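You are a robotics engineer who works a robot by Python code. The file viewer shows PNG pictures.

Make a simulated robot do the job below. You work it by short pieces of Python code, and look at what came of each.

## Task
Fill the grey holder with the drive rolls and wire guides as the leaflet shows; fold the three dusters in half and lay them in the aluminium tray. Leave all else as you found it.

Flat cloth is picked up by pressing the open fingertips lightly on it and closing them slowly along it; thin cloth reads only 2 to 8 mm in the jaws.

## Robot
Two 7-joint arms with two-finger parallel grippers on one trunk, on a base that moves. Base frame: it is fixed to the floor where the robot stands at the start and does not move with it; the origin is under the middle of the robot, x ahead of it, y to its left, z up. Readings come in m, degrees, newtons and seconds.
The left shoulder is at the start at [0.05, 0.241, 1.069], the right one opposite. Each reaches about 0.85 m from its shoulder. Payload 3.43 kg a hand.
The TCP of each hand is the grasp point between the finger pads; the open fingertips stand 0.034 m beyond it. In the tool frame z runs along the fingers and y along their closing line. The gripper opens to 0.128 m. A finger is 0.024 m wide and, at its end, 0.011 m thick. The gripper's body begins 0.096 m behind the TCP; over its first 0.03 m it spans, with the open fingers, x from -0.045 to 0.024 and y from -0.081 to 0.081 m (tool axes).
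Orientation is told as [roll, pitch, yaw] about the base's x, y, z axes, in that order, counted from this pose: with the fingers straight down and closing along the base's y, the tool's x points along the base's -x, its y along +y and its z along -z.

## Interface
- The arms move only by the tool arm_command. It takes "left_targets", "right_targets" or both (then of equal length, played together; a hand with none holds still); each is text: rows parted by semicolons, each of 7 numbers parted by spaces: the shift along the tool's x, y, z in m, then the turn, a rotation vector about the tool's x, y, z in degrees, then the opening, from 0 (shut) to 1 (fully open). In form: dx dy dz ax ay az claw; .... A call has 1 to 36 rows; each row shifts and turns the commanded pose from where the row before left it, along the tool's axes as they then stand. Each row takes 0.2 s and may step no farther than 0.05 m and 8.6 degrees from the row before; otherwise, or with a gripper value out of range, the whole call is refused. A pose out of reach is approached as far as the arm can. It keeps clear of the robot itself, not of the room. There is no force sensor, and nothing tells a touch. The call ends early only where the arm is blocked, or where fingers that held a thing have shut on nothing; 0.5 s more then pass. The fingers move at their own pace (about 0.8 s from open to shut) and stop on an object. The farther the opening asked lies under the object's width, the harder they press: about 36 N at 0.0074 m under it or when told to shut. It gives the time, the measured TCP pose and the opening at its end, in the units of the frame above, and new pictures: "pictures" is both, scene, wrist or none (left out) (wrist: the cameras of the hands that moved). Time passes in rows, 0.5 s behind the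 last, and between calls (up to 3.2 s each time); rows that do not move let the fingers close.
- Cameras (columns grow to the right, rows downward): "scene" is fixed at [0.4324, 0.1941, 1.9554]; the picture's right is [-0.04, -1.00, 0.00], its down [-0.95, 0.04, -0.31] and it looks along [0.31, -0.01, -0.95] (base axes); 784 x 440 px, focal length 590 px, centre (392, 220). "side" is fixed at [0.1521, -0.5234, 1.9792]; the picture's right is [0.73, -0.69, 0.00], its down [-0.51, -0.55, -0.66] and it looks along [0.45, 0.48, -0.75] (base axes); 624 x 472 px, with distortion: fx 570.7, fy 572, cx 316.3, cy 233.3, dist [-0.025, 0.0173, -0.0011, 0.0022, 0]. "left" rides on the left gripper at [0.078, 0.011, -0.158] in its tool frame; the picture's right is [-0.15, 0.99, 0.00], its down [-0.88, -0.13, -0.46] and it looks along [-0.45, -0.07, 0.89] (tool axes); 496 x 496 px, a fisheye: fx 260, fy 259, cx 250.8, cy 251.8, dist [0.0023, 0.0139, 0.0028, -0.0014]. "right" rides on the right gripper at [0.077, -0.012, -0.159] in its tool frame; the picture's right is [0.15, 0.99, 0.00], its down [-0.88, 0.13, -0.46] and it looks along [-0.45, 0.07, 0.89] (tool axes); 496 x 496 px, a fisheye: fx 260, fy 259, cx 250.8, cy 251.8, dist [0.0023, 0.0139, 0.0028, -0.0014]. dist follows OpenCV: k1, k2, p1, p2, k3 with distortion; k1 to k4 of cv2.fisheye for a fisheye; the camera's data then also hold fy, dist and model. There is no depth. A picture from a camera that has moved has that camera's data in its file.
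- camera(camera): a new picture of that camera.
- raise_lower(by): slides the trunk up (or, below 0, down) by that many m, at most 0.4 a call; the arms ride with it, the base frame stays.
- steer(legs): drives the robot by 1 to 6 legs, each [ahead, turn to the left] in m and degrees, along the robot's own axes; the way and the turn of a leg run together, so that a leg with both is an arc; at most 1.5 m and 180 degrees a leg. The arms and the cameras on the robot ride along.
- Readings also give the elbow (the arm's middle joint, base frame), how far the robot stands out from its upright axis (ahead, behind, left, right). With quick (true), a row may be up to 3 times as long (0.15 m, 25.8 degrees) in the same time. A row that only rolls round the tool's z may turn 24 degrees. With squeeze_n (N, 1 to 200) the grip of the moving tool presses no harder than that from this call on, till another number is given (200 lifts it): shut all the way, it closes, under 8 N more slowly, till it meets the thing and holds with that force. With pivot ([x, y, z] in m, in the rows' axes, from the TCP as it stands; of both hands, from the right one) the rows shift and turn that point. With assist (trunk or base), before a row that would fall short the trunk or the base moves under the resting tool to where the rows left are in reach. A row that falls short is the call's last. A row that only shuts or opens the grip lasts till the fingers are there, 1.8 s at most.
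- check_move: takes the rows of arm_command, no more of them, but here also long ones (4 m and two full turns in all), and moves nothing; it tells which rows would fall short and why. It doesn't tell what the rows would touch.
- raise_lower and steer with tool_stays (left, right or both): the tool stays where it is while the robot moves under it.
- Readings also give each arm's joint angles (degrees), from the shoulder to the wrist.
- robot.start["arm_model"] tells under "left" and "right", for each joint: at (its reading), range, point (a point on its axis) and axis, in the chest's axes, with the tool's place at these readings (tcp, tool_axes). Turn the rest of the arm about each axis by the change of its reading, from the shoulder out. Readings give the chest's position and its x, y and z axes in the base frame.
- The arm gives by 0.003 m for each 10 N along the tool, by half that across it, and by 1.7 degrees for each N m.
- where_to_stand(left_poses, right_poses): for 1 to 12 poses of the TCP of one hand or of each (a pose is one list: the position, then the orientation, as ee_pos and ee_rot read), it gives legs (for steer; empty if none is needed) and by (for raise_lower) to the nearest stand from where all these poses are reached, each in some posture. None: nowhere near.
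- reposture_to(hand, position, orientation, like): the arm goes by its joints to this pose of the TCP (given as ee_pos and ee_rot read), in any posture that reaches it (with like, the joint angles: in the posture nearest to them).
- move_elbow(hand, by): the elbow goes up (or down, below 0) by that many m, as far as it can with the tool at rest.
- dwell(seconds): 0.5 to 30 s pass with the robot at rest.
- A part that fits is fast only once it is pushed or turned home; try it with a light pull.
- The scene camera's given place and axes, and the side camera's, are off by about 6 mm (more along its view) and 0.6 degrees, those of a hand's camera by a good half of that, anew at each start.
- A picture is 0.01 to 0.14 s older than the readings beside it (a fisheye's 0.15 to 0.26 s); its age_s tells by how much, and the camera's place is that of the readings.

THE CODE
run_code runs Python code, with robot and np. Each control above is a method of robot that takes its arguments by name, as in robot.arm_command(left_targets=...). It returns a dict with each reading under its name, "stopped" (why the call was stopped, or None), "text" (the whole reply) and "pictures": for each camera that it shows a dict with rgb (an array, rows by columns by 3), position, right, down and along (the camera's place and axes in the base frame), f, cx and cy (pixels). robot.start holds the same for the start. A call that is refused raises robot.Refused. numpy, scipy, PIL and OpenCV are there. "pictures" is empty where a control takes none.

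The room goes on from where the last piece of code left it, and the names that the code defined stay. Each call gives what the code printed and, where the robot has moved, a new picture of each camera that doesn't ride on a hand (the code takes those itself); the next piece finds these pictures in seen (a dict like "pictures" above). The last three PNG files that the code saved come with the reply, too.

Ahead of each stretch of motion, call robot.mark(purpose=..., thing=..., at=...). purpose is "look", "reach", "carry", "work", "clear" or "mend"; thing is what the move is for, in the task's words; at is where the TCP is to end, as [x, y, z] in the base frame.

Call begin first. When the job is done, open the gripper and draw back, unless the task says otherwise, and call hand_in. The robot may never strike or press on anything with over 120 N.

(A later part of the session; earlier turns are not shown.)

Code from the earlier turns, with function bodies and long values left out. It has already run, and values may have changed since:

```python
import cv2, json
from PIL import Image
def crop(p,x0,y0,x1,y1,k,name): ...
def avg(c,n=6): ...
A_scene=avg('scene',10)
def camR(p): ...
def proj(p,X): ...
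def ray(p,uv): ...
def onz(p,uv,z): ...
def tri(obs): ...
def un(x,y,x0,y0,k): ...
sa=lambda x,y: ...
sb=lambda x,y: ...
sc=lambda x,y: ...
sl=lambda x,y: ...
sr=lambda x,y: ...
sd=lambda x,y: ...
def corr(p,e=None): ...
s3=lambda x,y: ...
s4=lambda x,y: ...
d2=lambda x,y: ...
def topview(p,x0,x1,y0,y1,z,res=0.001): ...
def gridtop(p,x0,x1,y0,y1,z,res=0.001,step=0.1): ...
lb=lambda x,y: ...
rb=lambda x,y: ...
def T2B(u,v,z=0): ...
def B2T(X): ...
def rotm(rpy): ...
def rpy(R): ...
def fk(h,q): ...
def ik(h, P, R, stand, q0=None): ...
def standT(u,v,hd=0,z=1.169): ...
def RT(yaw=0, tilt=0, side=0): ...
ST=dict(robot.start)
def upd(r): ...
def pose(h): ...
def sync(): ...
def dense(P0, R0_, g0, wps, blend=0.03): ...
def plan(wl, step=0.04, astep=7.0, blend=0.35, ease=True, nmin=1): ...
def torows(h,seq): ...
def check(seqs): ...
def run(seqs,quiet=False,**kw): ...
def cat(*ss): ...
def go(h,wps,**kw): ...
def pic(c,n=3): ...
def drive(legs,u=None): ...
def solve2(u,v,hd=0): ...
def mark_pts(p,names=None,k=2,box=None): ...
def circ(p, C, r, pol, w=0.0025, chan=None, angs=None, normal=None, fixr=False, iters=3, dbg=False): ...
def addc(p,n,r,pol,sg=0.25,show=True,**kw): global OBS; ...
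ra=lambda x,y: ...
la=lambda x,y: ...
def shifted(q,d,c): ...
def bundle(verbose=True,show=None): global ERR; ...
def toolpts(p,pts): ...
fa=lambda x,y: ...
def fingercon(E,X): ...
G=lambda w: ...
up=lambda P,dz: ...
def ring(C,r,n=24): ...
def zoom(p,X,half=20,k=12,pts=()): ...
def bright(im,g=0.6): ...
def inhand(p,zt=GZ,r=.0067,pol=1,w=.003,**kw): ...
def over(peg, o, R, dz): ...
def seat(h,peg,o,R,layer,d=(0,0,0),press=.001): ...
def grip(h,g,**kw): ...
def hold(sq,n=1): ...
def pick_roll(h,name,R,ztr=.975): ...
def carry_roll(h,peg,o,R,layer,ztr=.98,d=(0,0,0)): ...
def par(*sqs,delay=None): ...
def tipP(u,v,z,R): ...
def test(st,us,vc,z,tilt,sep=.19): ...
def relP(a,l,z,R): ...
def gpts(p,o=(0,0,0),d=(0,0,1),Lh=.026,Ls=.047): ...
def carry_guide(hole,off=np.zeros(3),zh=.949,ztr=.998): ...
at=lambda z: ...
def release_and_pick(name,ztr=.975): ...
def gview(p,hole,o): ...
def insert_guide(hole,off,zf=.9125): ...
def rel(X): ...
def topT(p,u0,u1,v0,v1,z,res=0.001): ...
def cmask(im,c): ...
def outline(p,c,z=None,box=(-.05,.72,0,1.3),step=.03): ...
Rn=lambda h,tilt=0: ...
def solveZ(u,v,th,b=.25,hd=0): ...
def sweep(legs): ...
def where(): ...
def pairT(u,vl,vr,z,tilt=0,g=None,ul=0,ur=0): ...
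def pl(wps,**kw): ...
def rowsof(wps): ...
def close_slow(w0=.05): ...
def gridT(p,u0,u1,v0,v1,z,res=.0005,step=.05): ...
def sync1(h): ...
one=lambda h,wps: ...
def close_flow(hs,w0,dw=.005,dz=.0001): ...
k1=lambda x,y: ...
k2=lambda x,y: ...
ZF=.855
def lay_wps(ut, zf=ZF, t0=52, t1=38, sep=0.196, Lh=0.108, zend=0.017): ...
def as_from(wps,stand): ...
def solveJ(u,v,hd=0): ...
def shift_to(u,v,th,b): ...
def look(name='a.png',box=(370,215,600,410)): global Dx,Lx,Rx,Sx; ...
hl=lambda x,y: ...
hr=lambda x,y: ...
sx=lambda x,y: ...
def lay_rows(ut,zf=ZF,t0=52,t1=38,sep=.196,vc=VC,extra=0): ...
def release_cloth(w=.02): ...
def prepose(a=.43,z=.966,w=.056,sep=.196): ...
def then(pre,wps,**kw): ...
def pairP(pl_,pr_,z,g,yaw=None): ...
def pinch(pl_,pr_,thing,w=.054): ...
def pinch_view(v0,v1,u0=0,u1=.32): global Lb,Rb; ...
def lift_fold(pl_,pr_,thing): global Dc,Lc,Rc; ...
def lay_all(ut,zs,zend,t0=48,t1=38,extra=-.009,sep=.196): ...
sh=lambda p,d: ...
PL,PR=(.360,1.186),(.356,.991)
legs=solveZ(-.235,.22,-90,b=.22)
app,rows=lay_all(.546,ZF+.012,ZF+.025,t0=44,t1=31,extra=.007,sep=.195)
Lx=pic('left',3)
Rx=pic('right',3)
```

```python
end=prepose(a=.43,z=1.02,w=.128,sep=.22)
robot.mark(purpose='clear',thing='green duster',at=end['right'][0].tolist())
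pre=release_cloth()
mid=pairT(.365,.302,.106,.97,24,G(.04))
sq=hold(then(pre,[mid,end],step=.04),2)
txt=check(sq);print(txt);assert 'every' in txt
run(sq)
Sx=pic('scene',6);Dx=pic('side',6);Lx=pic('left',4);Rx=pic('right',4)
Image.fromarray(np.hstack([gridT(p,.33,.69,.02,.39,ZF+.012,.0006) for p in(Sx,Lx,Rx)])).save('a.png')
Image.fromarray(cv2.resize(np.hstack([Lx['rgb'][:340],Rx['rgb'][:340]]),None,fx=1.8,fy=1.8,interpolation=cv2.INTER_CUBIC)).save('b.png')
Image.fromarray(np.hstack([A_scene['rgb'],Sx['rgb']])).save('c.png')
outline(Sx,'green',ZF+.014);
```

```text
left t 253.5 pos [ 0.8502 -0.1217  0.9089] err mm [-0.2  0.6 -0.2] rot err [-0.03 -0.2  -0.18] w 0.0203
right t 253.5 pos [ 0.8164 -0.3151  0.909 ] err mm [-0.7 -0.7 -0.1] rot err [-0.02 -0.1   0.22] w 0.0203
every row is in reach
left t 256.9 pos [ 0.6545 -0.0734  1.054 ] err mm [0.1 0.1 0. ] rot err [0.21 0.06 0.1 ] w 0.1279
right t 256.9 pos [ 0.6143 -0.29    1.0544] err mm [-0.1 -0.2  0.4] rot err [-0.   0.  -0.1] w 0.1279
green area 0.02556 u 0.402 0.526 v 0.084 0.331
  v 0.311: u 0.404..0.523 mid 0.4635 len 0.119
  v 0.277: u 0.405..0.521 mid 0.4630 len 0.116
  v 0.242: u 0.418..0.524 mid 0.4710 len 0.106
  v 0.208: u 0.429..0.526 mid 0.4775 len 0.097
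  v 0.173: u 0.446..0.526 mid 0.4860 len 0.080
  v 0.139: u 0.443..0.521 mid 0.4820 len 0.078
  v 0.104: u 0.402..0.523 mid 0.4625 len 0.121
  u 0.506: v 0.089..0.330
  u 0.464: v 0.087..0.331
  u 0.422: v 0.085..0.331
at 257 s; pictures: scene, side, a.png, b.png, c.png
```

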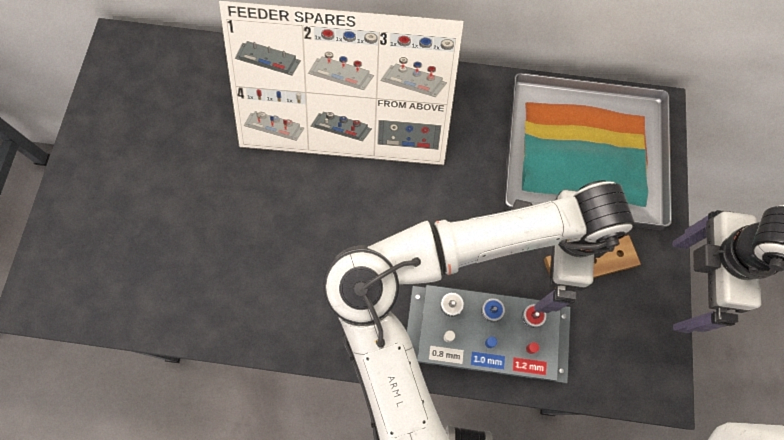

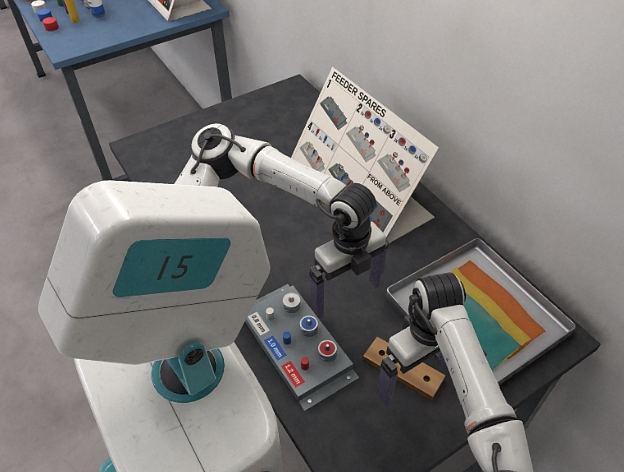

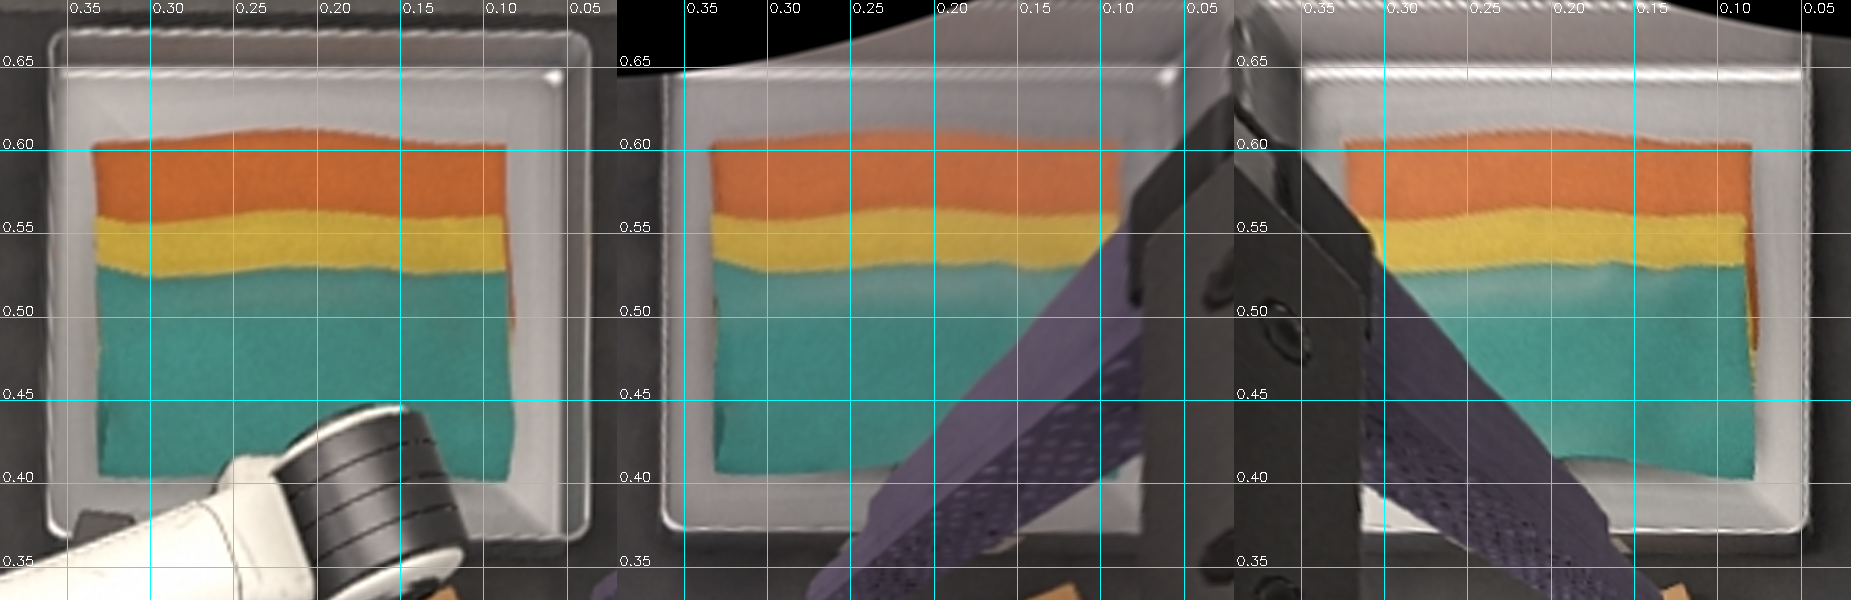

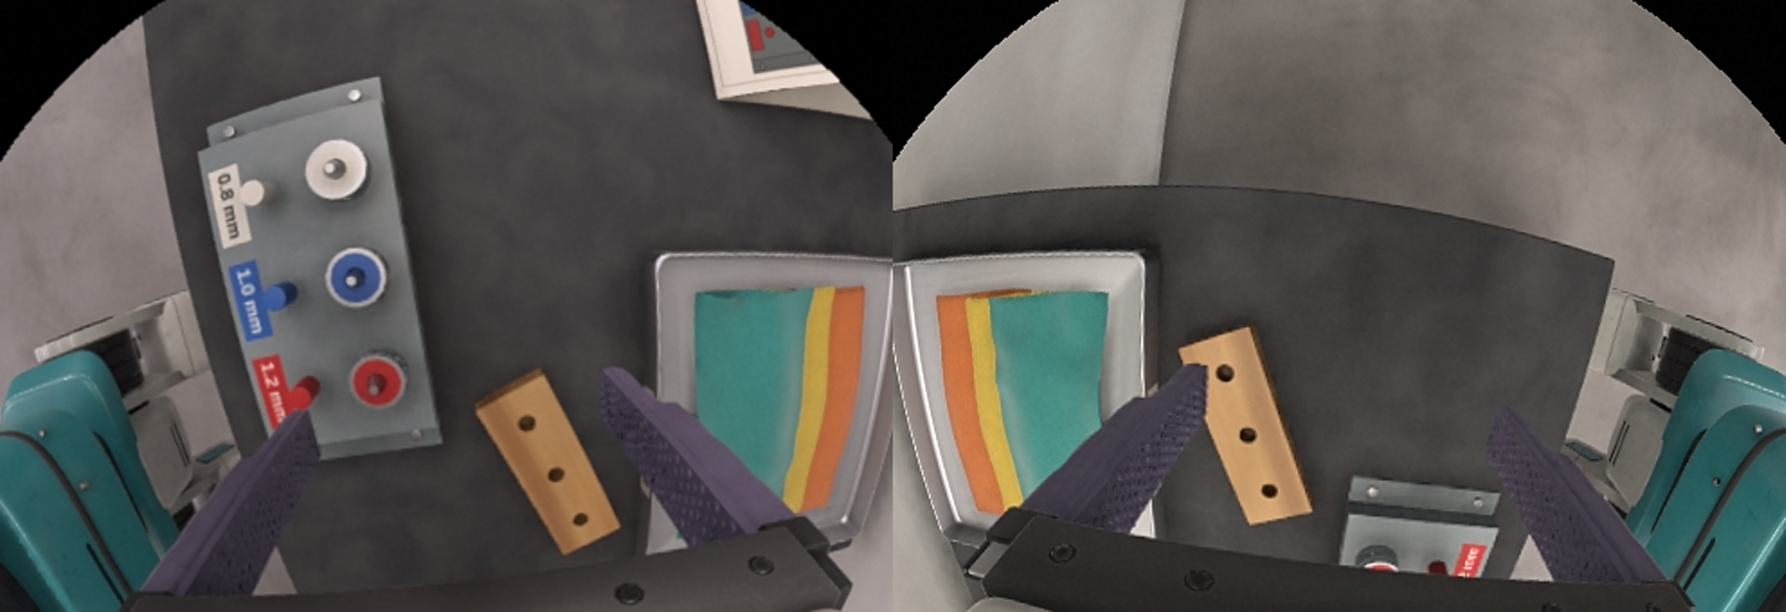

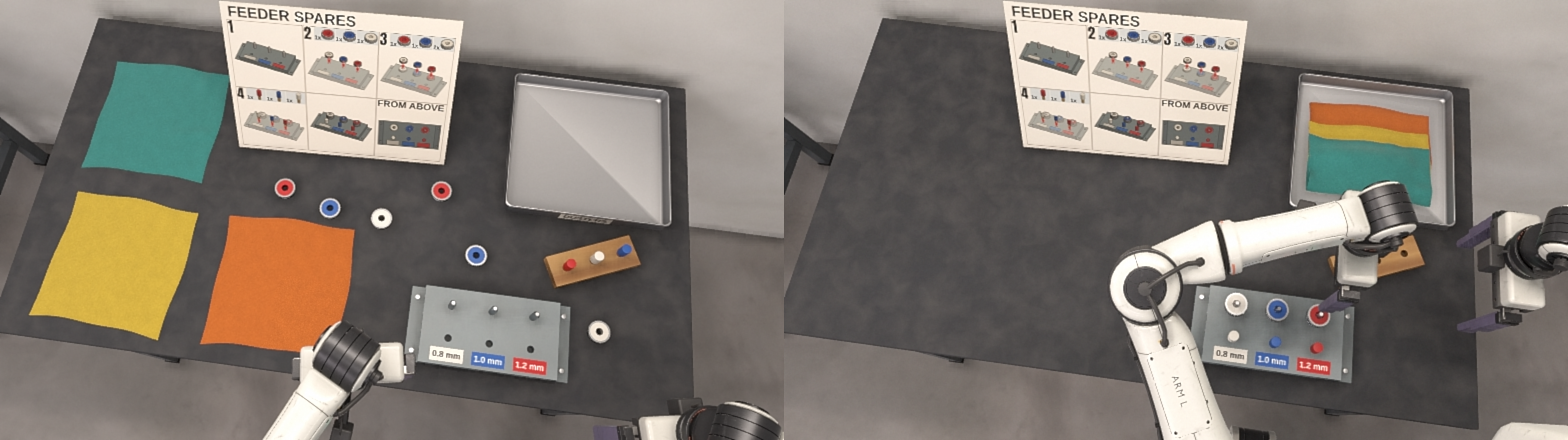

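Request:
hand_in()

```text
Handed in.
```

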